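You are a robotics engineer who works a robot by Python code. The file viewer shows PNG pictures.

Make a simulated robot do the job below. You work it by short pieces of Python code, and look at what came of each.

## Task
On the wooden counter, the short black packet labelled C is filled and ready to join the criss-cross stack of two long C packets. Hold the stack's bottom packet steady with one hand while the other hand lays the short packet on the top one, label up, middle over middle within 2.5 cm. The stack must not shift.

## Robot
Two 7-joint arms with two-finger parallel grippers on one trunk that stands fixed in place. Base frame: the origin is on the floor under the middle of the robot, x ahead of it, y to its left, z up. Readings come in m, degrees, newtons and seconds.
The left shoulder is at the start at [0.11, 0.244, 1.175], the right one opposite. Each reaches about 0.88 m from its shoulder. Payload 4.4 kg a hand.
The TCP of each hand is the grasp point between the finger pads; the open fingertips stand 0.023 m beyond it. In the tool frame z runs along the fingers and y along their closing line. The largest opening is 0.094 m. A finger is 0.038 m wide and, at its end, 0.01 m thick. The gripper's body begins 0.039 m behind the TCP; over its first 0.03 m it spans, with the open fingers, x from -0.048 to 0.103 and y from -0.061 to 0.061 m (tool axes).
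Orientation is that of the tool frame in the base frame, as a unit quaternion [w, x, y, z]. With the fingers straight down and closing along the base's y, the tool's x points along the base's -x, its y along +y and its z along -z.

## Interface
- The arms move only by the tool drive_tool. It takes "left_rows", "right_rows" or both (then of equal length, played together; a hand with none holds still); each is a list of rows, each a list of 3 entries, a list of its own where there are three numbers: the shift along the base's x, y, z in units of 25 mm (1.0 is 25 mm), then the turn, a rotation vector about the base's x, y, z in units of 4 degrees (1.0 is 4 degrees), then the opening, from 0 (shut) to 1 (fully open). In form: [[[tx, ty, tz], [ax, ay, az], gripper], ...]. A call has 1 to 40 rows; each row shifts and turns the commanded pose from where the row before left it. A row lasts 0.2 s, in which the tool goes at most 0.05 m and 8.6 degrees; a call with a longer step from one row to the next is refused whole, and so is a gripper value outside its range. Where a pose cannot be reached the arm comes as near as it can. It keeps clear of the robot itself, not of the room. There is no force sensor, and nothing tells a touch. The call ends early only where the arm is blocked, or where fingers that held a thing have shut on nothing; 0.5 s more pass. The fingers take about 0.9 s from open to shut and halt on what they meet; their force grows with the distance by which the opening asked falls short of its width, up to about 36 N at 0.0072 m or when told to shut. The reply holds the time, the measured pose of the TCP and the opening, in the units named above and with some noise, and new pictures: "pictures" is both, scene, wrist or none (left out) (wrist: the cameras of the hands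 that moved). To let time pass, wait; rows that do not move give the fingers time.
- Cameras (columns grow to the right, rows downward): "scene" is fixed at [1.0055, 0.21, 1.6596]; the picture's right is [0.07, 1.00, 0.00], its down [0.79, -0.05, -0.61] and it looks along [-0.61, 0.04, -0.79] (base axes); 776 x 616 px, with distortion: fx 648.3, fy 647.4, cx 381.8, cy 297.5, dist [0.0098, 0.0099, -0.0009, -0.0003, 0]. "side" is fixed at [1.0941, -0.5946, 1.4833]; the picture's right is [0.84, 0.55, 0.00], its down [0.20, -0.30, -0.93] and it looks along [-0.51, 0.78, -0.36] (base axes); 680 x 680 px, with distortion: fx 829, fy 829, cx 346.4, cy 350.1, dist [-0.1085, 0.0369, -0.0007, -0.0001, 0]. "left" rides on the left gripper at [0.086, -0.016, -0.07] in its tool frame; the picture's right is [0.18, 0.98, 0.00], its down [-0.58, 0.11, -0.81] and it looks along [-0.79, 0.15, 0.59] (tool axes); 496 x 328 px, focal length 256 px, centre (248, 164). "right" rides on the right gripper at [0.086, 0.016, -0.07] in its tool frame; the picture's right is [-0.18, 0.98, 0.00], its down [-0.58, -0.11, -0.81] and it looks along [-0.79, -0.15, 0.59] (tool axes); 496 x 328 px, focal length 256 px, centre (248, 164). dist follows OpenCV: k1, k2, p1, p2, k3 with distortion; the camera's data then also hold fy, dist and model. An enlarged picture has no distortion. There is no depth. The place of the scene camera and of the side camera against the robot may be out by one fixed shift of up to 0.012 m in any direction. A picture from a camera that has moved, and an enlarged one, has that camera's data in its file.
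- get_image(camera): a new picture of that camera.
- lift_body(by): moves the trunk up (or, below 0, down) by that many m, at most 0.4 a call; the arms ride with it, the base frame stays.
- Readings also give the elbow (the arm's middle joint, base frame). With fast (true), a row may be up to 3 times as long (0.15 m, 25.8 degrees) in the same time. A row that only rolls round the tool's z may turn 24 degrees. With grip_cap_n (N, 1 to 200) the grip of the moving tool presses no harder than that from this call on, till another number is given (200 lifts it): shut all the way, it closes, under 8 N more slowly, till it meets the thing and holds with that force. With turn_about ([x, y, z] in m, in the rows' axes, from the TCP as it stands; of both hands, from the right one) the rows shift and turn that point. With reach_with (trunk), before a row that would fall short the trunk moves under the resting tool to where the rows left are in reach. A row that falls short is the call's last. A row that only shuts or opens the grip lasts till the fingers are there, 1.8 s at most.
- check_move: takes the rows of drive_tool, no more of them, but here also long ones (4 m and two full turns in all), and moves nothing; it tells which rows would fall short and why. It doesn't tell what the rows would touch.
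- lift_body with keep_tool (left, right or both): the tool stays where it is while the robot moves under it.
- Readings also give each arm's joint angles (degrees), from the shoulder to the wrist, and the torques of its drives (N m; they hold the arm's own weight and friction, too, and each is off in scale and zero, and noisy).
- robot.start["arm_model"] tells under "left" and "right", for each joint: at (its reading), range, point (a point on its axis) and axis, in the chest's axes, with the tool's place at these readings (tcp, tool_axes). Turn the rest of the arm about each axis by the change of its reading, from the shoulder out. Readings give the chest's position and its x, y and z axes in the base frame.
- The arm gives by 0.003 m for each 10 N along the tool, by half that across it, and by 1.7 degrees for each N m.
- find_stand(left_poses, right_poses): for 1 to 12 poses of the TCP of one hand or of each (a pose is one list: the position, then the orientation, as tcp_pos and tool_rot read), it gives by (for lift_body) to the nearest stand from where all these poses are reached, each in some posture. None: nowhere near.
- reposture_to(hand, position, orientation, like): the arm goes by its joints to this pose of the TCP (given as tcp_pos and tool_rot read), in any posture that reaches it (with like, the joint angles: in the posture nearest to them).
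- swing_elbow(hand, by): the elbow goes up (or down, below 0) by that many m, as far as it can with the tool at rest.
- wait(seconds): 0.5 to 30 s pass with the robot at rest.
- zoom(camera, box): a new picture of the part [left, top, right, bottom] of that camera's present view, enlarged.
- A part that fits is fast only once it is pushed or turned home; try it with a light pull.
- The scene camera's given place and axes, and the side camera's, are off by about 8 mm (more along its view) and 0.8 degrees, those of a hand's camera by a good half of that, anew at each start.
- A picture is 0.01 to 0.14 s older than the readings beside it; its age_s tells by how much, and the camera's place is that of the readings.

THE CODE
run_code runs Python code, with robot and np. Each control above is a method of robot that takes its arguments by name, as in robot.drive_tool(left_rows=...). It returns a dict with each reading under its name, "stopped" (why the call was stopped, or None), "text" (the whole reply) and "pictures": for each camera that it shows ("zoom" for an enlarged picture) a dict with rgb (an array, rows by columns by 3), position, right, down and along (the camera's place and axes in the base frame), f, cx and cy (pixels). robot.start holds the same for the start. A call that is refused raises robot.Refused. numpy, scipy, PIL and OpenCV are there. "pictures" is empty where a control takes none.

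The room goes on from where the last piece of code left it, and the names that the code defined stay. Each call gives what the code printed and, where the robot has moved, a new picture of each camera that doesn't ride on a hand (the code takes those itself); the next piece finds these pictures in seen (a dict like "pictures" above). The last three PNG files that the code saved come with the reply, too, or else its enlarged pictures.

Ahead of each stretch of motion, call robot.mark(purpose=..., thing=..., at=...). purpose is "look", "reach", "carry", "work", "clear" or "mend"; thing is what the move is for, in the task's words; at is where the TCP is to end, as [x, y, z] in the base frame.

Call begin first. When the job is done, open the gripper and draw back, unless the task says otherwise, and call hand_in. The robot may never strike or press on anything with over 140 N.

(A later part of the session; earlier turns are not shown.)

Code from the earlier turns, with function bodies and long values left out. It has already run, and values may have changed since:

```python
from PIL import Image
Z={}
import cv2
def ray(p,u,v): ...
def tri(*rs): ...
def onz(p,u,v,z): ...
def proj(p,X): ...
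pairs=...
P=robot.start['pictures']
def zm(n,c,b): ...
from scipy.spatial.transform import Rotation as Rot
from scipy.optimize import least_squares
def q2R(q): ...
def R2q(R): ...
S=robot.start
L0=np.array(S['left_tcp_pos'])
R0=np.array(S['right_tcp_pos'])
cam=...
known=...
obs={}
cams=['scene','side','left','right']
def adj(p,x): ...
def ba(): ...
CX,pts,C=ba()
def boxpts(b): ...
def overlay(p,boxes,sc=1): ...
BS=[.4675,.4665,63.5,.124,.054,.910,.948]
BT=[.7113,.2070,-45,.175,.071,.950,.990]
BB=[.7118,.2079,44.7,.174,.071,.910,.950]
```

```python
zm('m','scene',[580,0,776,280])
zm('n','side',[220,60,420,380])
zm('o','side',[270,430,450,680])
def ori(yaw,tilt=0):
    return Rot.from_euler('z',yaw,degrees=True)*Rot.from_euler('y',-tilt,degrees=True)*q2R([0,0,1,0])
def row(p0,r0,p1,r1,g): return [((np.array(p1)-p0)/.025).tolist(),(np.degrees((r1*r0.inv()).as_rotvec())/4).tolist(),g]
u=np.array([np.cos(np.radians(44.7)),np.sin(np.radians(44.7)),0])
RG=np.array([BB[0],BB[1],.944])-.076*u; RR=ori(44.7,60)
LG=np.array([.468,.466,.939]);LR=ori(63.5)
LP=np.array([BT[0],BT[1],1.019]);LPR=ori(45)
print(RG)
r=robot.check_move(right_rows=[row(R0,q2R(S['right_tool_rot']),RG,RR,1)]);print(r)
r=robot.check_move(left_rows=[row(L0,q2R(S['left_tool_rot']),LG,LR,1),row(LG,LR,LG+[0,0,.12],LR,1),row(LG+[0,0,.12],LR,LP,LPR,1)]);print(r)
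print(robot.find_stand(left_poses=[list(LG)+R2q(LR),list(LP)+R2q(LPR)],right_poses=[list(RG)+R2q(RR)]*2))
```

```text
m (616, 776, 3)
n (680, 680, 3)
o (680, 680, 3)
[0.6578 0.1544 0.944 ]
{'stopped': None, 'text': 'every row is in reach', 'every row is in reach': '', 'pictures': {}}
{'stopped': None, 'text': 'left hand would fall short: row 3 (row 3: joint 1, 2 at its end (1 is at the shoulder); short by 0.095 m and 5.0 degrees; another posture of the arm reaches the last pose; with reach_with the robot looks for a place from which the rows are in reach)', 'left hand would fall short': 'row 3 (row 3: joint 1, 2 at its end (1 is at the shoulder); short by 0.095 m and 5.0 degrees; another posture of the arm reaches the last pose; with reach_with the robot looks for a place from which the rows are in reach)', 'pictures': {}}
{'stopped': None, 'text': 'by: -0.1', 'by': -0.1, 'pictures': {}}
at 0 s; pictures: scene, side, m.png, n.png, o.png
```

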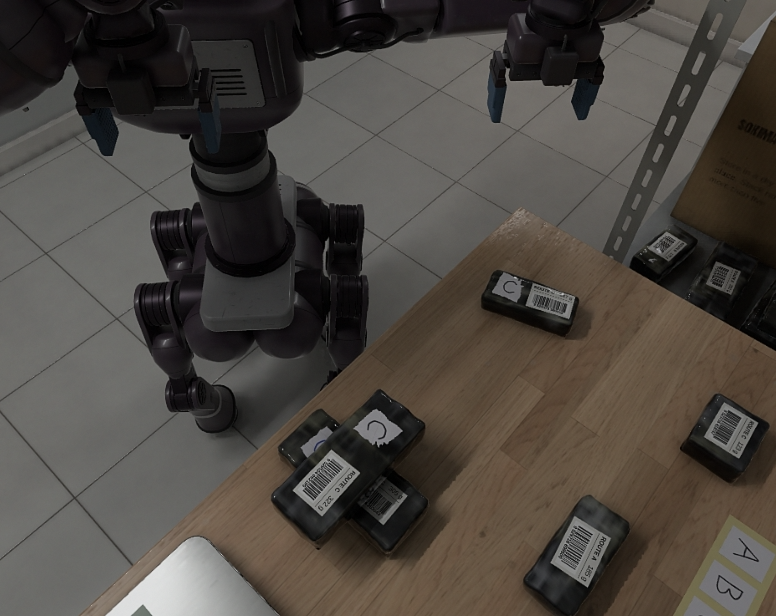

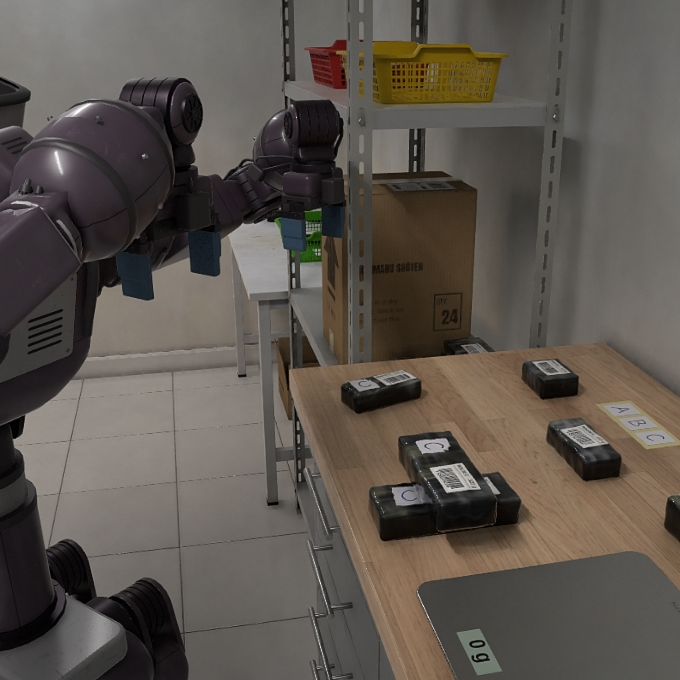

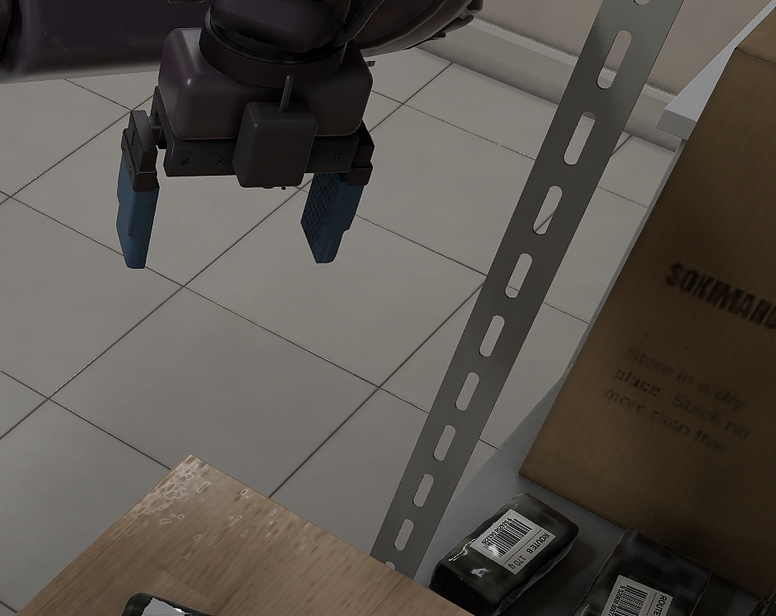

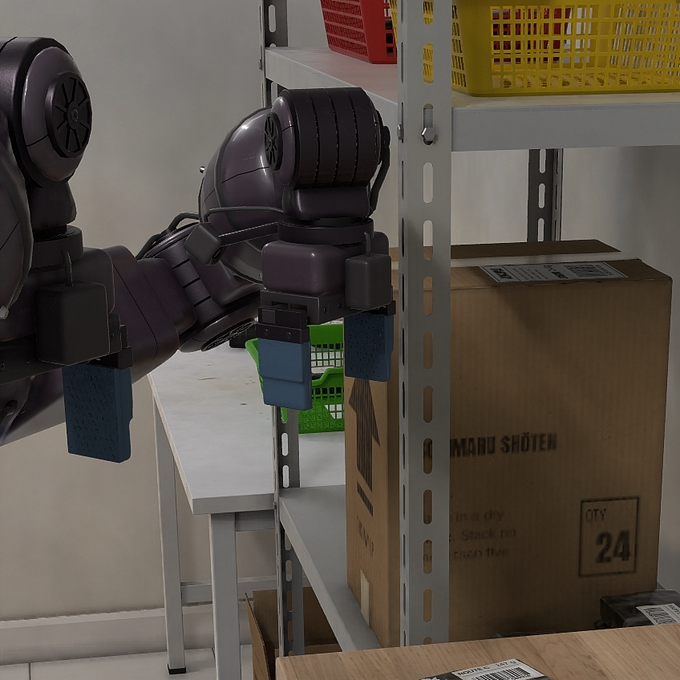

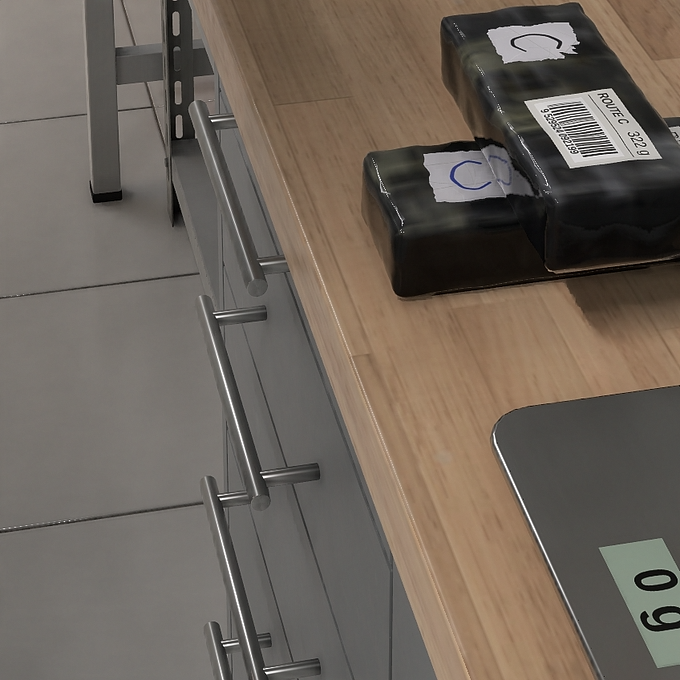

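```python
for n,c in [('m','scene'),('n','side'),('o','side')]: C[n]=adj(Z[n],CX[c])
def vline(a,pa,b,pb):
    o1,d1=ray(C[a],*pa);o2,d2=ray(C[b],*pb)
    t=np.linalg.solve(np.array([d1[:2],-d2[:2]]).T,(o2-o1)[:2]);return o1+t[0]*d1
print('post corner',vline('m',(603,0),'n',(408,400)),vline('m',(371,555),'n',(408,400)),'other edge',vline('m',(685,0),'n',(450,400)))
AM=S['arm_model'];CP=np.array(S['chest position']);CA=np.array(S['chest axes']).T
def fk(h,q,cp=None,ca=None):
    cp=CP if cp is None else cp; ca=CA if ca is None else ca
    m=AM[h];R=np.eye(3);t=np.zeros(3);ps=[];ax=[]
    for i in range(7):
        p=np.array(m['point'][i]);a=np.array(m['axis'][i]);a=a/np.linalg.norm(a)
        ps.append(cp+ca@(R@p+t));ax.append(ca@R@a)
        Ri=cv2.Rodrigues(a*np.radians(q[i]-m['at'][i]))[0]
        t=R@(p-Ri@p)+t;R=R@Ri
    return cp+ca@(R@np.array(m['tcp'])+t),ca@R@np.array(m['tool_axes']).T,np.array(ps),np.array(ax)
print(fk('left',AM['left']['at'])[:3])
def ik(h,p,R,q0,cp=None,ca=None,it=80):
    q=np.array(q0,float);lo,hi=np.array(AM[h]['range']).T;Rm=R.as_matrix()
    for _ in range(it):
        x,M,ps,ax=fk(h,q,cp,ca)
        e=np.r_[p-x,.3*Rot.from_matrix(Rm@M.T).as_rotvec()]
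        if np.linalg.norm(e)<2e-4: break
        J=np.r_[np.cross(ax,x-ps).T,.3*ax.T]
        for k in range(3):
            d=np.degrees(J.T@np.linalg.solve(J@J.T+2e-4*np.eye(6),e))
            bad=((q<=lo)&(d<0))|((q>=hi)&(d>0))
            if not bad.any(): break
            J[:,bad]=0
        d*=min(1,15/max(1e-9,np.abs(d).max()));q=np.clip(q+d,lo,hi)
    return q,np.linalg.norm(e),ps
rng=np.random.default_rng(0)
def sols(h,p,R,n=60):
    lo,hi=np.array(AM[h]['range']).T;out=[]
    for i in range(n):
        q,e,ps=ik(h,p,R,rng.uniform(lo,hi))
        if e<1e-3 and all(np.abs(q-o[0]).max()>12 for o in out): out.append((q,ps[3]))
    for q,el in sorted(out,key=lambda o:o[1][2]): print(np.round(q),np.round(el,3))
for nm,h,p,R in [('pick','left',LG,LR),('place','left',LP,LPR),('hold','right',RG,RR)]:
    print(nm);sols(h,p,R)
```

```text
post corner [0.2995 0.6404 1.272 ] [0.2978 0.6431 0.8319] other edge [0.3254 0.6677 1.2852]
(array([0.3496, 0.4524, 1.1864]), array([[-1.    , -0.0006, -0.    ],
       [-0.0006,  1.    ,  0.0004],
       [-0.    ,  0.0004, -1.    ]]), array([[0.1158, 0.1716, 1.1728],
       [0.1091, 0.2452, 1.1757],
       [0.0955, 0.3567, 1.1749],
       [0.0901, 0.6202, 1.1904],
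       [0.1828, 0.5843, 1.2485],
       [0.3496, 0.4524, 1.3484],
       [0.3496, 0.4524, 1.2933]]))
pick
[  13.   56.   15.  120.   64. -115.   85.] [0.161 0.558 0.968]
[  13.   57.   15.  120. -116.  115.  -95.] [0.161 0.558 0.968]
[ 76.  -8.  86. 122. 116. 113. 153.] [0.44  0.143 0.978]
[  84.   -8.   95.  122.  -68. -105.  -30.] [0.461 0.128 1.022]
[ 91.  -7. 102. 122. 108.  99. 147.] [0.475 0.122 1.058]
[   7.   83.    2.  119. -100.   87.  -86.] [0.156 0.616 1.122]
[112.   2. 125. 121. -82. -75. -38.] [0.504 0.134 1.196]
[ 41. 106. -49. 121.  92. -62.  96.] [0.193 0.604 1.261]
[  93.  107. -104.  122.   91.  -59.   96.] [0.202 0.598 1.281]
[ 110.  106. -122.  121.  -90.   57.  -84.] [0.205 0.596 1.287]
[ 120.  106. -133.  121.   90.  -56.   96.] [0.208 0.594 1.292]
[ 132.  104. -147.  120.   91.  -54.   96.] [0.213 0.59  1.302]
[ 132.  104. -147.  120.  -89.   54.  -84.] [0.213 0.59  1.302]
[132.  24. 147. 120.  82.  42. 142.] [0.484 0.228 1.353]
[132.  25. 147. 120. -98. -42. -38.] [0.484 0.23  1.355]
[-25. 133.   1. 117. 113. -36.  87.] [0.262 0.525 1.374]
place
[  88.  -20.   64.   86.  -61. -115.   10.] [0.433 0.046 1.049]
[  88.  -20.   64.   86.  119.  115. -170.] [0.433 0.045 1.05 ]
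[  71.   41.  -29.   85.   62. -115.   87.] [0.454 0.4   1.051]
[  73.   44.  -34.   85. -113.  111.  -91.] [0.455 0.412 1.068]
[  95.  -22.   76.   86.  -69. -108.    7.] [0.433 0.025 1.083]
[  77.   50.  -45.   86.   75. -104.   91.] [0.456 0.43  1.106]
[  79.   51.  -47.   86. -103.  102.  -88.] [0.456 0.433 1.115]
[112. -22. 103.  86. -84. -94.   3.] [0.433 0.    1.162]
[ 89.  57. -66.  86. -92.  91. -87.] [0.457 0.444 1.178]
[ 98.  59. -80.  86. -84.  83. -87.] [0.458 0.441 1.22 ]
[125. -17. 124.  86. -96. -81.   3.] [0.435 0.003 1.232]
[ 136.   -7.  147.   85. -113.  -66.    8.] [0.439 0.036 1.312]
[ 118.   57. -113.   86.  114.  -65.   88.] [0.458 0.404 1.313]
[ 128.   52. -130.   86.  127.  -57.   82.] [0.457 0.367 1.355]
[ 136.   44. -147.   85.  -34.   48. -109.] [0.456 0.311 1.392]
hold
[ 47.  -7. -23.  93.  11. -62.  -3.] [ 0.324 -0.145  0.866]
[ 42. -22. -10.  93.   5. -65. -21.] [ 0.273 -0.069  0.872]
[ 54.   6. -37.  94.  17. -58.  15.] [ 0.38  -0.212  0.893]
[  58.   11.  -43.   94. -162.   56. -157.] [ 0.404 -0.235  0.914]
[  66.   19.  -54.   94. -160.   52. -143.] [ 0.443 -0.265  0.961]
[ 68.  20. -56.  94.  20. -51.  41.] [ 0.451 -0.27   0.973]
[ 76.  25. -67.  95.  21. -48.  53.] [ 0.477 -0.282  1.021]
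[  96.   29.  -92.   95. -164.   40.  -95.] [ 0.514 -0.267  1.144]
[ 115.   24. -115.   95.    7.  -36.  119.] [ 0.514 -0.207  1.247]
[ 121.   21. -123.   94.    2.  -35.  132.] [ 0.505 -0.178  1.276]
at 0 s; pictures: none, as the robot has not moved
```

```python
zm('p','side',[195,85,355,245]);C['p']=adj(Z['p'],CX['side'])
zm('q','scene',[480,0,700,120]);C['q']=adj(Z['q'],CX['scene'])
def armov(p,h,q,sc=1,rad=[0,0,.05,.06,.06,.05,.05]):
    im=cv2.resize(np.clip(255*(p['rgb']/255.)**.6,0,255).astype(np.uint8),None,fx=sc,fy=sc)
    x,M,ps,ax=fk(h,q)
    T=lambda X:tuple(np.round(proj(p,X)*sc).astype(int).tolist())
    for i in range(2,7):
        cv2.line(im,T(ps[i-1]),T(ps[i]),(0,255,0),1)
        cv2.circle(im,T(ps[i]),int(sc*rad[i]*p['f']/((ps[i]-p['position'])@p['along'])),(255,255,0),1)
    cv2.line(im,T(ps[3]-.05*ax[3]),T(ps[3]+.05*ax[3]),(255,0,0),2)
    return im
Image.fromarray(armov(C['p'],'left',AM['left']['at'])).save('o1.png')
Image.fromarray(armov(C['q'],'left',AM['left']['at'])).save('o2.png')
Image.fromarray(armov(C['side'],'right',AM['right']['at'])).save('o3.png')
```

```text
p (680, 680, 3)
q (616, 776, 3)
at 0 s; pictures: o1.png, o2.png, o3.png
```

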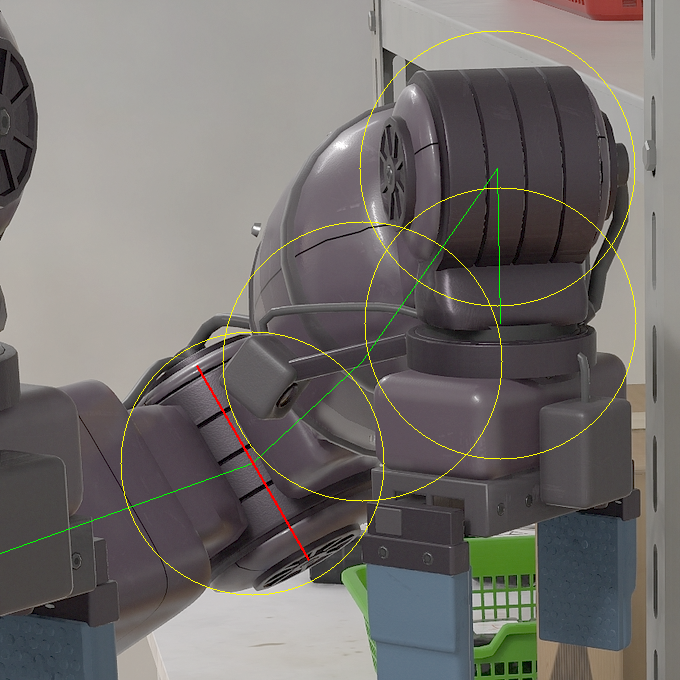

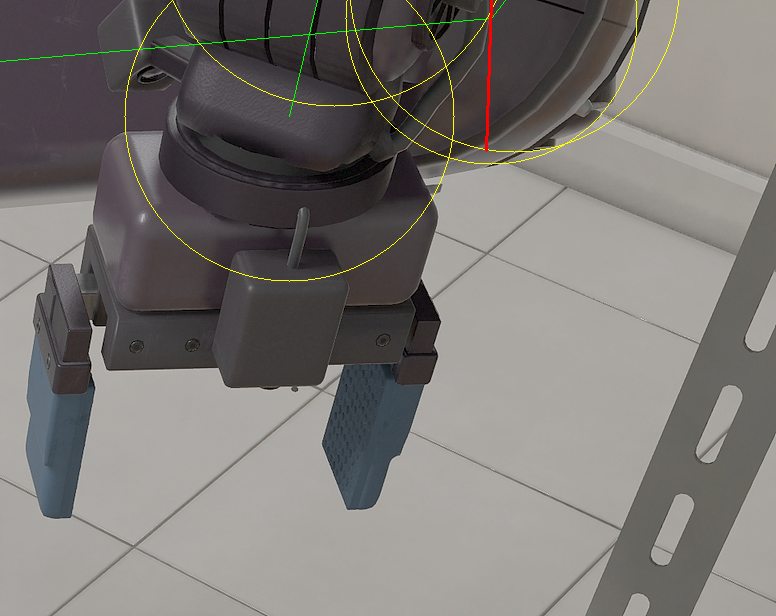

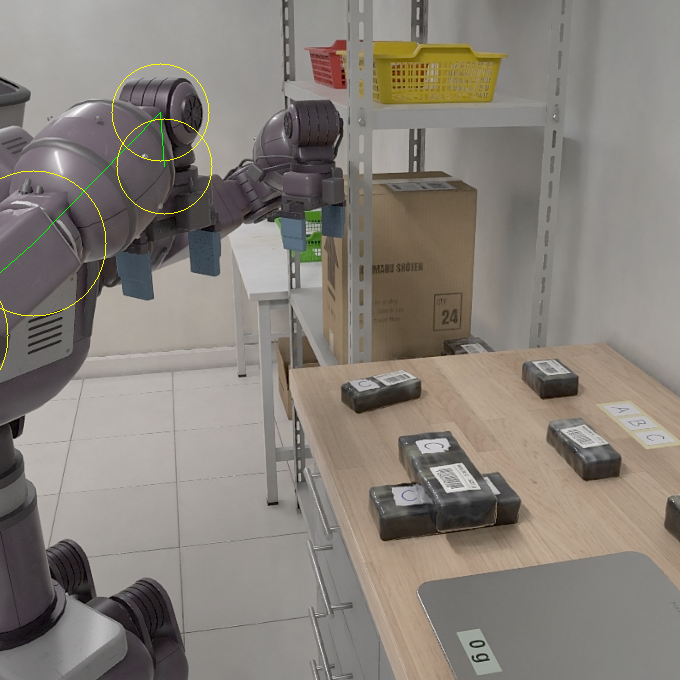

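```python
POST=np.array([[.298,.641],[.312,.655],[.326,.668],[.284,.655],[.270,.669]])
def spheres(ps):
    f=ps[5]-ps[4];f/=np.linalg.norm(f)
    return [(ps[3],.063),(ps[4]-.05*f,.045),(ps[4],.05),(ps[4]+.04*f,.06),(ps[4]+.09*f,.075),(ps[4]+.14*f,.065),(ps[5],.05)]
def clr(ps): return min(np.linalg.norm(POST-c[:2],axis=1).min()-r for c,r in spheres(ps))
def line(p0,r0,p1,r1,n):
    rv=(r1*r0.inv()).as_rotvec()
    return [(np.array(p0)+(np.array(p1)-p0)*t,Rot.from_rotvec(rv*t)*r0) for t in np.arange(1,n+1)/n]
def sim(h,q,path,every=3):
    m=9
    for i,(p,R) in enumerate(path):
        q,e,ps=ik(h,p,R,q);m=min(m,clr(ps))
        if every and (i%every==0 or i==len(path)-1): print(i,np.round(p,3),np.round(q),'e%.3f'%e,np.round(ps[3],3),'clr %.3f'%clr(ps))
    print('min clr',m);return q
qL=np.array(S['left_joint angles']);qR=np.array(S['right_joint angles'])
rl0=q2R(S['left_tool_rot']);rr0=q2R(S['right_tool_rot'])
q=sim('left',qL,line(L0,rl0,LG,LR,12)+line(LG,LR,LG+[0,0,.12],LR,4)+line(LG+[0,0,.12],LR,LP,LPR,12))
print('low elbow')
q=sim('left',[13,58,15,120,66,-113,85],line(LG,LR,LG+[0,0,.12],LR,4)+line(LG+[0,0,.12],LR,LP,LPR,12),2)
W=np.array([.50,.37,.97])
q=sim('left',[13,58,15,120,66,-113,85],line(LG,LR,LG+[0,0,.03],LR,2)+line(LG+[0,0,.03],LR,W,LR,4)+line(W,LR,np.array([.58,.31,1.05]),LPR,6)+line(np.array([.58,.31,1.05]),LPR,LP+[0,0,.03],LPR,6),2)
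print('right')
q=sim('right',qR,line(R0,rr0,RG,RR,12))
```

```text
0 [0.361 0.453 1.166] [ -21.   87.   63.  130.  110. -111.   42.] e0.000 [0.089 0.62  1.191] clr 0.041
3 [0.39  0.456 1.104] [ -24.   89.   53.  130.  101. -100.   55.] e0.000 [0.091 0.62  1.199] clr 0.033
6 [0.419 0.46  1.042] [-26.  94.  41. 127.  96. -87.  69.] e0.000 [0.111 0.618 1.22 ] clr 0.028
9 [0.448 0.464 0.98 ] [-27. 105.  25. 122.  95. -68.  85.] e0.000 [0.158 0.606 1.267] clr 0.022
12 [0.468 0.466 0.969] [-25. 114.  18. 118. 100. -59.  93.] e0.000 [0.193 0.588 1.304] clr 0.023
15 [0.468 0.466 1.059] [-14. 102.  29. 119. 100. -84.  93.] e0.000 [0.154 0.611 1.252] clr 0.017
18 [0.529 0.401 1.049] [-23. 130.  23. 113. 117. -59.  89.] e0.000 [0.251 0.53  1.375] clr 0.057
21 [0.59  0.336 1.039] [-35. 145.  33. 104. 126. -54.  85.] e0.000 [0.327 0.463 1.389] clr 0.117
24 [0.65  0.272 1.029] [-66. 147.  75.  91. 109. -71.  91.] e0.003 [0.38  0.468 1.295] clr 0.128
27 [0.711 0.207 1.019] [-66. 147.  77.  93. 107. -65.  89.] e0.080 [0.38  0.468 1.296] clr 0.128
min clr 0.016831454204199972
low elbow
0 [0.468 0.466 0.969] [  13.   61.   16.  120.   69. -115.   89.] e0.000 [0.167 0.574 0.995] clr 0.038
2 [0.468 0.466 1.029] [  15.   70.   18.  121.   80. -115.   93.] e0.000 [0.179 0.596 1.05 ] clr 0.020
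4 [0.488 0.444 1.056] [  23.   75.   11.  120.   85. -114.   97.] e0.000 [0.209 0.6   1.082] clr 0.008
6 [0.529 0.401 1.049] [  37.   72.   -3.  117.   83. -113.   99.] e0.000 [0.264 0.582 1.077] clr 0.005
8 [0.569 0.358 1.042] [  48.   66.  -13.  113.   79. -115.   99.] e0.000 [0.317 0.552 1.066] clr 0.028
10 [0.61  0.315 1.036] [  56.   60.  -20.  107.   75. -115.   98.] e0.000 [0.364 0.517 1.059] clr 0.078
12 [0.65  0.272 1.029] [  63.   53.  -26.  100.   71. -114.   95.] e0.000 [0.404 0.477 1.057] clr 0.133
14 [0.691 0.229 1.022] [  69.   47.  -31.   91.   68. -113.   91.] e0.000 [0.439 0.433 1.061] clr 0.188
15 [0.711 0.207 1.019] [  72.   44.  -33.   85.   66. -112.   88.] e0.000 [0.455 0.41  1.066] clr 0.216
min clr 0.0053352375168726485
0 [0.468 0.466 0.954] [  13.   59.   15.  120.   66. -115.   87.] e0.000 [0.164 0.566 0.981] clr 0.044
2 [0.476 0.442 0.969] [  17.   61.   12.  122.   70. -115.   93.] e0.000 [0.184 0.571 0.995] clr 0.042
4 [0.492 0.394 0.97 ] [  24.   61.    3.  123.   70. -115.  101.] e0.000 [0.221 0.562 0.996] clr 0.046
6 [0.513 0.36  0.983] [  32.   61.   -5.  122.   72. -115.  104.] e0.000 [0.261 0.555 1.008] clr 0.031
8 [0.54 0.34 1.01] [  41.   63.  -11.  119.   76. -115.  101.] e0.000 [0.3   0.549 1.033] clr 0.029
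10 [0.567 0.32  1.037] [  51.   63.  -17.  115.   79. -115.   97.] e0.000 [0.336 0.538 1.058] clr 0.047
12 [0.602 0.293 1.05 ] [  59.   60.  -23.  109.   78. -115.   95.] e0.000 [0.374 0.514 1.072] clr 0.085
14 [0.646 0.258 1.05 ] [  66.   54.  -28.  101.   75. -115.   93.] e0.000 [0.413 0.476 1.074] clr 0.138
16 [0.689 0.224 1.049] [  72.   48.  -32.   91.   71. -114.   91.] e0.000 [0.446 0.434 1.081] clr 0.191
17 [0.711 0.207 1.049] [  75.   45.  -34.   85.   69. -113.   90.] e0.000 [0.461 0.412 1.087] clr 0.218
min clr 0.027331175718977502
right
0 [0.475 0.04  1.218] [108.  35. -50. 112. -79. 109. -81.] e0.000 [ 0.511 -0.285  1.252] clr 0.579
3 [0.525 0.071 1.143] [ 101.   34.  -57.  114. -102.   98.  -96.] e0.000 [ 0.515 -0.289  1.204] clr 0.573
6 [0.575 0.103 1.068] [  94.   33.  -64.  112. -125.   82. -107.] e0.000 [ 0.512 -0.294  1.152] clr 0.575
9 [0.625 0.134 0.994] [  87.   30.  -71.  104. -146.   61. -115.] e0.000 [ 0.503 -0.293  1.096] clr 0.582
11 [0.658 0.154 0.944] [  82.   27.  -74.   95. -160.   46. -118.] e0.000 [ 0.492 -0.283  1.057] clr 0.590
min clr 0.5730124025829981
at 0 s; pictures: none, as the robot has not moved
```

```python
import time
t=time.time()
for nm,kw in [('pick',dict(left_poses=[list(LG)+R2q(LR)])),('place',dict(left_poses=[list(LP)+R2q(LPR)])),('hold',dict(right_poses=[list(RG)+R2q(RR)]))]:
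    print(nm,robot.find_stand(**kw)['text'],time.time()-t)
for x,z in [(.85,1.175),(.9,1.175),(.95,1.175),(1.0,1.175),(1.05,1.1),(1.1,1.05),(1.2,1.0),(.9,1.4),(.85,1.5),(.8,1.6),(.7,1.8),(.6,1.9),(.5,2.0),(.3,2.1),(.1,2.1)]:
    tilt=90+np.degrees(np.arctan2(z-1.175,x-.11))
    print(x,z,robot.find_stand(left_poses=[[x,.244,z]+R2q(ori(0,tilt))])['text'],round(time.time()-t,1))
```

```text
pick by: 0.0 0.10133838653564453
place by: -0.1 0.19889187812805176
hold by: 0.0 0.29875659942626953
0.85 1.175 by: 0.0 0.4
0.9 1.175 by: -0.1 0.5
0.95 1.175 by: -0.1 0.6
1.0 1.175 by: -0.1 0.7
1.05 1.1 by: None 0.8
1.1 1.05 by: None 0.9
1.2 1.0 by: None 1.0
0.9 1.4 by: -0.1 1.1
0.85 1.5 by: -0.1 1.2
0.8 1.6 by: 0.2 1.3
0.7 1.8 by: 0.2 1.4
0.6 1.9 by: 0.2 1.5
0.5 2.0 by: 0.2 1.6
0.3 2.1 by: 0.2 1.7
0.1 2.1 by: 0.2 1.8
at 0 s; pictures: scene, side
```

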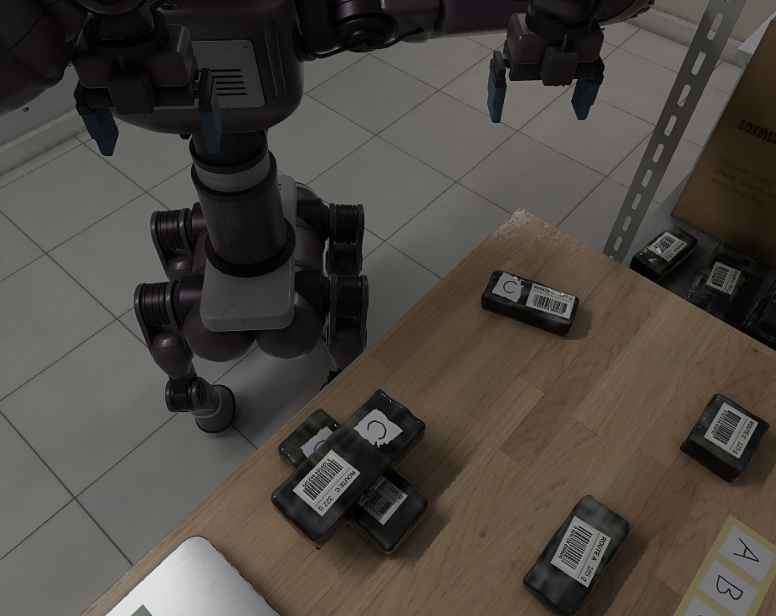

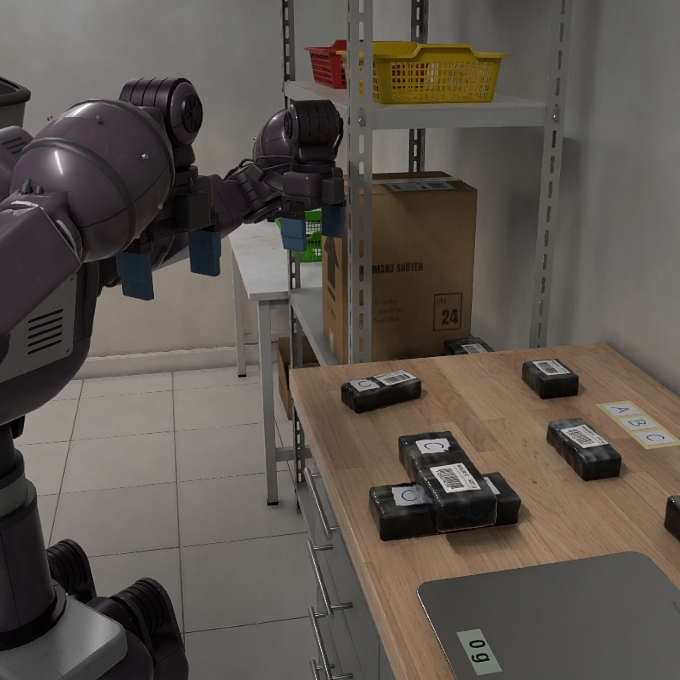

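```python
from scipy.interpolate import CubicSpline, PchipInterpolator
def lowpost(p,R,q6,seed):
    def res(q):
        x,M,ps,ax=fk('left',q);return np.r_[x-p,.3*Rot.from_matrix(R.as_matrix()@M.T).as_rotvec(),(q[5]-q6)*.002]
    return least_squares(res,seed).x
def spline(ws,n,ease=True):
    ps=np.array([w[0] for w in ws]);r0=ws[0][1];rv=np.array([(w[1]*r0.inv()).as_rotvec() for w in ws])
    d=np.r_[0,np.cumsum(np.hypot(np.linalg.norm(np.diff(ps,axis=0),axis=1),.15*np.linalg.norm(np.diff(rv,axis=0),axis=1)))];d/=d[-1]
    t=np.arange(1,n+1)/n
    if ease: t=.35*t+.65*(3*t*t-2*t**3)
    return [(PchipInterpolator(d,ps)(s),Rot.from_rotvec(PchipInterpolator(d,rv)(s))*r0) for s in t]
def lean(az,a): return Rot.from_rotvec(np.radians(a)*np.array([np.sin(np.radians(az)),-np.cos(np.radians(az)),0]))
for th in [0,10]:
    LR=ori(63.5,th);LPR=ori(45,th)
    PG=LG-.055*LR.as_matrix()[:,2]
    q1=lowpost(PG,LR,-112,[13,58,15,120,66,-113,85]);print('tilt',th,np.round(q1),fk('left',q1)[2][3])
    for t in np.linspace(0,1,6):
        x,M,ps,ax=fk('left',qL+(q1-qL)*t);print(np.round(x,3),np.round(M[:,2],2),'%.3f'%clr(ps))
    q2=sim('left',q1,line(PG,LR,LG,LR,4),4)
    for ln in [0,15]:
        print(' lean',ln)
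        ws=[(LG,LR),(LG+[0,-.008,.025],LR),([.50,.37,.985],lean(-20,ln)*ori(56,th)),([.585,.29,1.045],lean(-20,ln*.8)*ori(48,th)),(LP+[0,0,.03],LPR)]
        sim('left',q2,spline(ws,16),3)
```

```text
tilt 0 [  13.   68.   16.  121.   76. -112.   92.] [0.1684 0.5915 1.0338]
[0.349 0.452 1.186] [ 0.  0. -1.] 0.044
[0.37  0.472 1.153] [ 0.02 -0.02 -1.  ] 0.026
[0.392 0.485 1.116] [ 0.02 -0.03 -1.  ] 0.014
[0.416 0.488 1.075] [ 0.02 -0.03 -1.  ] 0.011
[0.441 0.482 1.034] [ 0.01 -0.02 -1.  ] 0.015
[0.468 0.466 0.994] [-0.  0. -1.] 0.025
0 [0.468 0.466 0.98 ] [  12.   67.   15.  121.   74. -111.   91.] e0.000 [0.164 0.59  1.028] clr 0.028
3 [0.468 0.466 0.939] [  10.   65.   11.  119.   69. -107.   89.] e0.000 [0.154 0.584 1.012] clr 0.034
min clr 0.027578342032127223
 lean 0
0 [0.468 0.463 0.953] [  11.   65.   12.  120.   71. -108.   90.] e0.000 [0.158 0.585 1.016] clr 0.033
3 [0.48  0.416 0.976] [  20.   65.    6.  124.   73. -112.   96.] e0.000 [0.198 0.579 1.017] clr 0.034
6 [0.525 0.339 1.007] [  39.   63.   -9.  122.   76. -115.  100.] e0.000 [0.289 0.553 1.03 ] clr 0.026
9 [0.595 0.282 1.046] [  59.   60.  -24.  111.   78. -115.   99.] e0.000 [0.375 0.511 1.068] clr 0.088
12 [0.665 0.234 1.049] [  69.   51.  -31.   97.   73. -114.   94.] e0.000 [0.431 0.453 1.076] clr 0.167
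15 [0.711 0.207 1.049] [  76.   46.  -35.   85.   70. -113.   90.] e0.000 [0.461 0.413 1.088] clr 0.217
min clr 0.025717305555517933
 lean 15
0 [0.468 0.463 0.953] [  11.   65.   12.  120.   71. -108.   90.] e0.000 [0.158 0.585 1.016] clr 0.033
3 [0.479 0.418 0.976] [  15.   63.   11.  126.   70. -107.   94.] e0.000 [0.176 0.578 1.006] clr 0.045
6 [0.522 0.342 1.005] [  30.   60.    0.  128.   68. -106.   97.] e0.000 [0.25  0.555 1.   ] clr 0.035
9 [0.595 0.282 1.046] [  52.   56.  -14.  116.   69. -112.   96.] e0.000 [0.356 0.507 1.027] clr 0.083
12 [0.665 0.234 1.049] [  65.   48.  -24.  100.   66. -115.   92.] e0.000 [0.424 0.447 1.049] clr 0.169
15 [0.711 0.207 1.049] [  74.   44.  -31.   85.   67. -115.   89.] e0.000 [0.461 0.406 1.076] clr 0.223
min clr 0.03304526176170519
tilt 10 [  12.   68.   13.  127.   67. -112.   94.] [0.1664 0.5926 1.036 ]
[0.349 0.452 1.186] [ 0.  0. -1.] 0.044
[0.37  0.471 1.15 ] [ 0.02  0.02 -1.  ] 0.030
[0.391 0.482 1.11 ] [ 0.04  0.04 -1.  ] 0.023
[0.414 0.483 1.07 ] [ 0.05  0.07 -1.  ] 0.024
[0.438 0.475 1.03 ] [ 0.06  0.11 -0.99] 0.029
[0.464 0.457 0.993] [ 0.08  0.16 -0.98] 0.038
0 [0.465 0.46  0.98 ] [  12.   68.   12.  126.   65. -110.   94.] e0.000 [0.162 0.591 1.031] clr 0.039
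3 [0.468 0.466 0.939] [   9.   66.    9.  124.   60. -106.   91.] e0.000 [0.151 0.586 1.017] clr 0.043
min clr 0.038820480531483514
 lean 0
0 [0.468 0.463 0.953] [  10.   66.   10.  125.   61. -108.   92.] e0.000 [0.156 0.588 1.021] clr 0.041
3 [0.48  0.416 0.976] [  20.   66.    4.  128.   64. -112.   97.] e0.000 [0.199 0.581 1.021] clr 0.038
6 [0.525 0.339 1.007] [  40.   65.  -13.  126.   68. -115.  102.] e0.000 [0.291 0.557 1.04 ] clr 0.022
9 [0.595 0.282 1.046] [  60.   61.  -27.  115.   70. -115.  100.] e0.000 [0.376 0.514 1.076] clr 0.086
12 [0.665 0.234 1.049] [  70.   52.  -34.  101.   65. -114.   95.] e0.000 [0.431 0.457 1.082] clr 0.164
15 [0.711 0.207 1.049] [  76.   47.  -38.   90.   62. -112.   91.] e0.000 [0.459 0.417 1.092] clr 0.213
min clr 0.021548339228201124
 lean 15
0 [0.468 0.463 0.953] [  10.   66.   10.  125.   62. -108.   92.] e0.000 [0.156 0.588 1.021] clr 0.041
3 [0.479 0.418 0.976] [  15.   64.    9.  130.   61. -107.   96.] e0.000 [0.175 0.58  1.01 ] clr 0.049
6 [0.522 0.342 1.005] [  30.   61.   -3.  132.   58. -107.   99.] e0.000 [0.251 0.556 1.003] clr 0.034
9 [0.595 0.282 1.046] [  52.   56.  -16.  120.   59. -113.   97.] e0.000 [0.357 0.507 1.027] clr 0.084
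12 [0.665 0.234 1.049] [  65.   49.  -27.  104.   58. -115.   93.] e0.000 [0.424 0.449 1.051] clr 0.166
15 [0.711 0.207 1.049] [  74.   44.  -33.   90.   58. -115.   89.] e0.000 [0.459 0.407 1.074] clr 0.221
min clr 0.03406320203999452
at 0 s; pictures: none, as the robot has not moved
```

```python
RG=np.array([BB[0],BB[1],.943])-.075*u; RR=ori(44.7,65)
RPRE=RG-.06*RR.as_matrix()[:,2]
cur={'left':(L0.copy(),rl0),'right':(R0.copy(),rr0)}
def rows(h,path,g):
    p,r=cur[h];out=[]
    gs=g if hasattr(g,'__len__') else [g]*len(path)
    for (p1,r1),gi in zip(path,gs):
        out.append(row(p,r,p1,r1,float(gi)));p,r=np.array(p1),r1
    return out
def mx(rs): return max(np.linalg.norm(r[0])*.025 for r in rs),max(np.linalg.norm(r[1])*4 for r in rs)
path=spline([cur['right'],(RPRE-.05*RR.as_matrix()[:,2]+[0,0,.03],ori(38,55)),(RPRE,RR)],15)
rs=rows('right',path,1);print(mx(rs),robot.check_move(right_rows=rs)['text'])
qp=sim('right',qR,path,5)
assert 'every row' in robot.check_move(right_rows=rs)['text']
robot.mark(purpose='reach',thing="stack's bottom packet",at=RG.tolist())
r=robot.drive_tool(right_rows=rs,pictures='wrist');cur['right']=path[-1];print(r['text'],RPRE,R2q(RR))
W1=r['pictures']['right']
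Image.fromarray(overlay(adj(W1,CX['right']),[BB,BT],2)).save('o1.png')
```

```text
(np.float64(0.02909377633312481), np.float64(7.082484083208213)) right hand would fall short: row 15 (row 15: joint 5 at its end (1 is at the shoulder); short by 0.011 m and 2.0 degrees; another posture of the arm reaches the last pose; with reach_with the robot looks for a place from which the rows are in reach)
0 [0.464 0.03  1.234] [109.  36. -49. 112. -74. 111. -78.] e0.000 [ 0.508 -0.288  1.264] clr 0.583
5 [0.517 0.044 1.139] [ 100.   38.  -58.  122. -109.   97.  -98.] e0.000 [ 0.51  -0.318  1.204] clr 0.594
10 [0.585 0.084 1.023] [  86.   38.  -70.  119. -151.   68. -111.] e0.000 [ 0.494 -0.343  1.107] clr 0.613
14 [0.62  0.117 0.968] [  56.   20.  -46.  107. -164.   56. -149.] e0.002 [ 0.401 -0.291  0.916] clr 0.615
min clr 0.5826031361393258
Traceback (most recent call last):
  File "code15", line 14, in <module>
    assert 'every row' in robot.check_move(right_rows=rs)['text']
           ^^^^^^^^^^^^^^^^^^^^^^^^^^^^^^^^^^^^^^^^^^^^^^^^^^^^^^
AssertionError
at 0 s; pictures: scene, side
```

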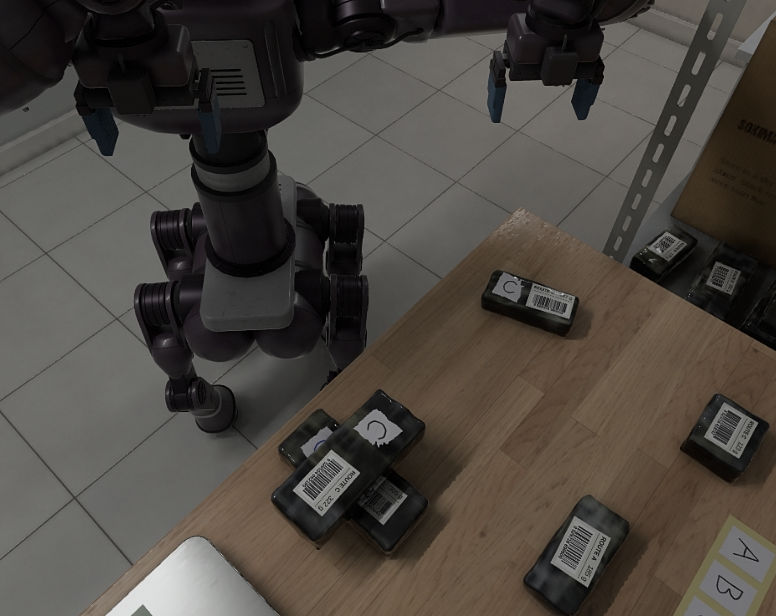

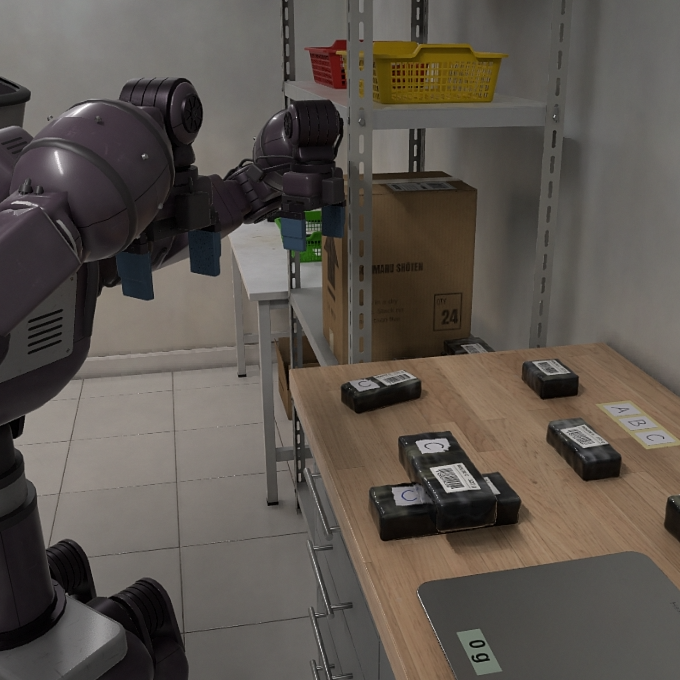

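```python
for th in [54,56,58]:
    RG=np.array([BB[0],BB[1],.944])-.076*u; RR=ori(44.7,th)
    RPRE=RG-.06*RR.as_matrix()[:,2]
    path=spline([cur['right'],(RPRE-.05*RR.as_matrix()[:,2]+[0,0,.03],ori(38,th-9)),(RPRE,RR)],15)+line(RPRE,RR,RG,RR,5)
    rs=rows('right',path,1);print(th,mx(rs),robot.check_move(right_rows=rs)['text'])
    qp=sim('right',qR,path,7)
```

```text
54 (np.float64(0.028579857248255187), np.float64(6.365000867778165)) every row is in reach
0 [0.465 0.031 1.235] [109.  36. -49. 111. -74. 111. -79.] e0.000 [ 0.509 -0.287  1.264] clr 0.582
7 [0.556 0.067 1.105] [  96.   37.  -61.  117. -118.   89. -110.] e0.000 [ 0.51  -0.317  1.176] clr 0.595
14 [0.623 0.12  0.979] [  82.   32.  -70.  106. -150.   56. -123.] e0.000 [ 0.492 -0.317  1.073] clr 0.605
19 [0.658 0.154 0.944] [  82.   26.  -72.   94. -151.   50. -125.] e0.000 [ 0.493 -0.277  1.059] clr 0.587
min clr 0.5822266747833971
56 (np.float64(0.02864933494033328), np.float64(6.5143525130290465)) every row is in reach
0 [0.465 0.031 1.235] [109.  36. -49. 111. -74. 111. -79.] e0.000 [ 0.508 -0.287  1.264] clr 0.582
7 [0.554 0.065 1.103] [  96.   37.  -61.  119. -120.   88. -109.] e0.000 [ 0.509 -0.32   1.174] clr 0.596
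14 [0.622 0.119 0.978] [  82.   33.  -71.  107. -153.   54. -121.] e0.000 [ 0.49 -0.32  1.07] clr 0.607
19 [0.658 0.154 0.944] [  82.   26.  -72.   94. -154.   48. -123.] e0.000 [ 0.492 -0.279  1.057] clr 0.588
min clr 0.582375457420917
58 (np.float64(0.028727009023932378), np.float64(6.665440156659592)) every row is in reach
0 [0.465 0.03  1.235] [109.  36. -49. 112. -74. 111. -78.] e0.000 [ 0.508 -0.288  1.264] clr 0.583
7 [0.551 0.063 1.101] [  95.   38.  -62.  120. -122.   88. -108.] e0.000 [ 0.508 -0.324  1.173] clr 0.598
14 [0.622 0.119 0.976] [  81.   33.  -71.  107. -156.   53. -119.] e0.000 [ 0.488 -0.323  1.067] clr 0.609
19 [0.658 0.154 0.944] [  81.   27.  -73.   94. -157.   47. -121.] e0.000 [ 0.491 -0.281  1.055] clr 0.589
min clr 0.5825192689845567
at 0 s; pictures: scene, side
```

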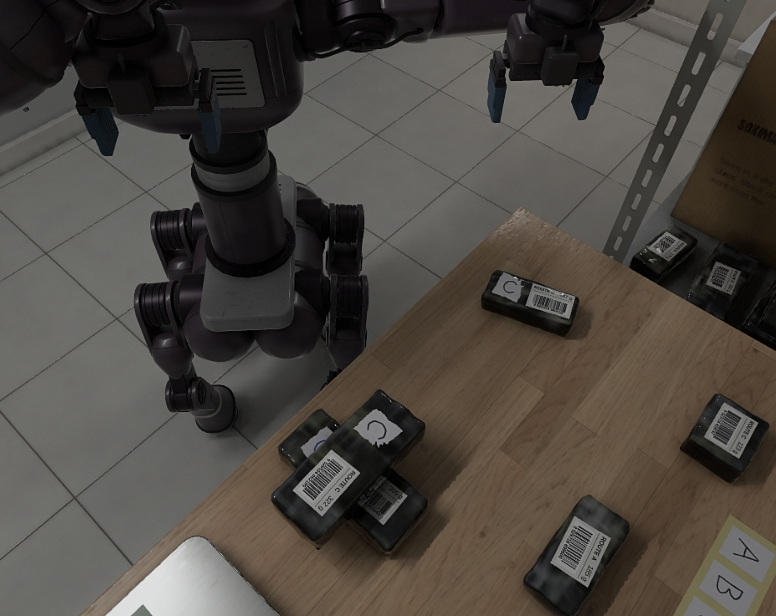

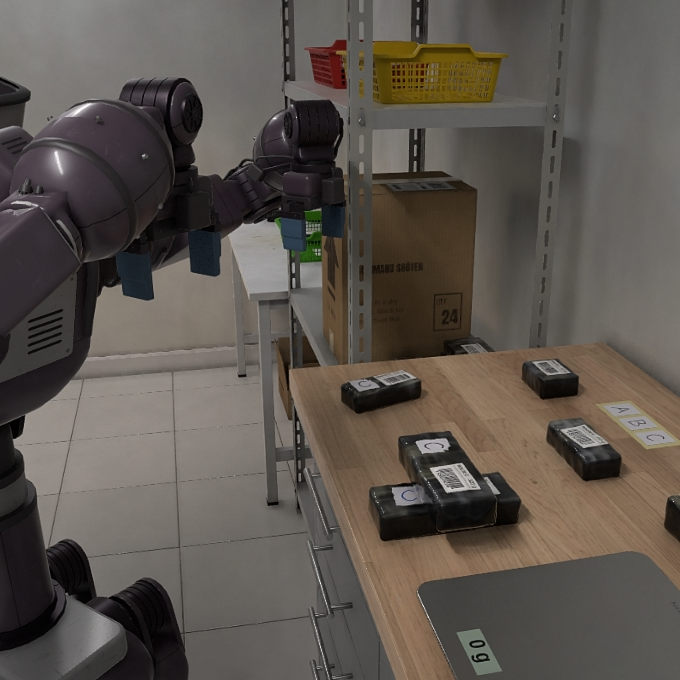

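```python
path=path[:15];rs=rows('right',path,1)
robot.mark(purpose='reach',thing="stack's bottom packet",at=RG.tolist())
r=robot.drive_tool(right_rows=rs,pictures='both');cur['right']=path[-1];print(r['text'],RPRE,R2q(RR))
r1=r
W1=r['pictures']['right']
Image.fromarray(overlay(adj(W1,CX['right']),[BB,BT],2)).save('o1.png')
zm('b2','scene',[220,340,420,540]);zm('e2','side',[310,400,490,580])
```

```text
t: 3.4
left_tcp_pos: [0.3513, 0.4513, 1.1862]
left_tool_rot: [0.0, 0.0, 1.0, -0.001]
left_gripper_width: 0.0941
left_joint angles: [-19.1, 86.7, 66.5, 130.3, 112.7, -115.2, 38.4]
left_joint torques: [4.07, 11.33, 5.59, -2.36, 0.0, -0.12, 0.07]
left_elbow: [0.0904, 0.62, 1.1903]
right_tcp_pos: [0.6208, 0.1185, 0.9764]
right_tool_rot: [0.448, -0.333, 0.81, 0.181]
right_gripper_width: 0.0939
right_joint angles: [86.8, 34.6, -77.7, 107.6, -156.8, 51.4, -111.7]
right_joint torques: [23.47, 6.83, 10.87, 3.87, -0.72, -0.37, -0.05]
right_elbow: [0.4984, -0.3226, 1.1031]
right joints allow a turn about the tool's z of: [340.0, -90.0]
trunk travel left (down, up): [-0.185, 0.203]
chest position: [0.0968, 0.0008, 1.1779]
chest axes: [[0.9662, 0.0, -0.258], [0.0, 1.0, 0.0], [0.258, 0.0, 0.9662]] [0.6216 0.1187 0.9758] [0.44838986257153, -0.3325858746805429, 0.8089167250586309, 0.18435536072076122]
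b2 (616, 776, 3)
e2 (680, 680, 3)
at 3 s; pictures: scene, side, o1.png, b2.png, e2.png
```

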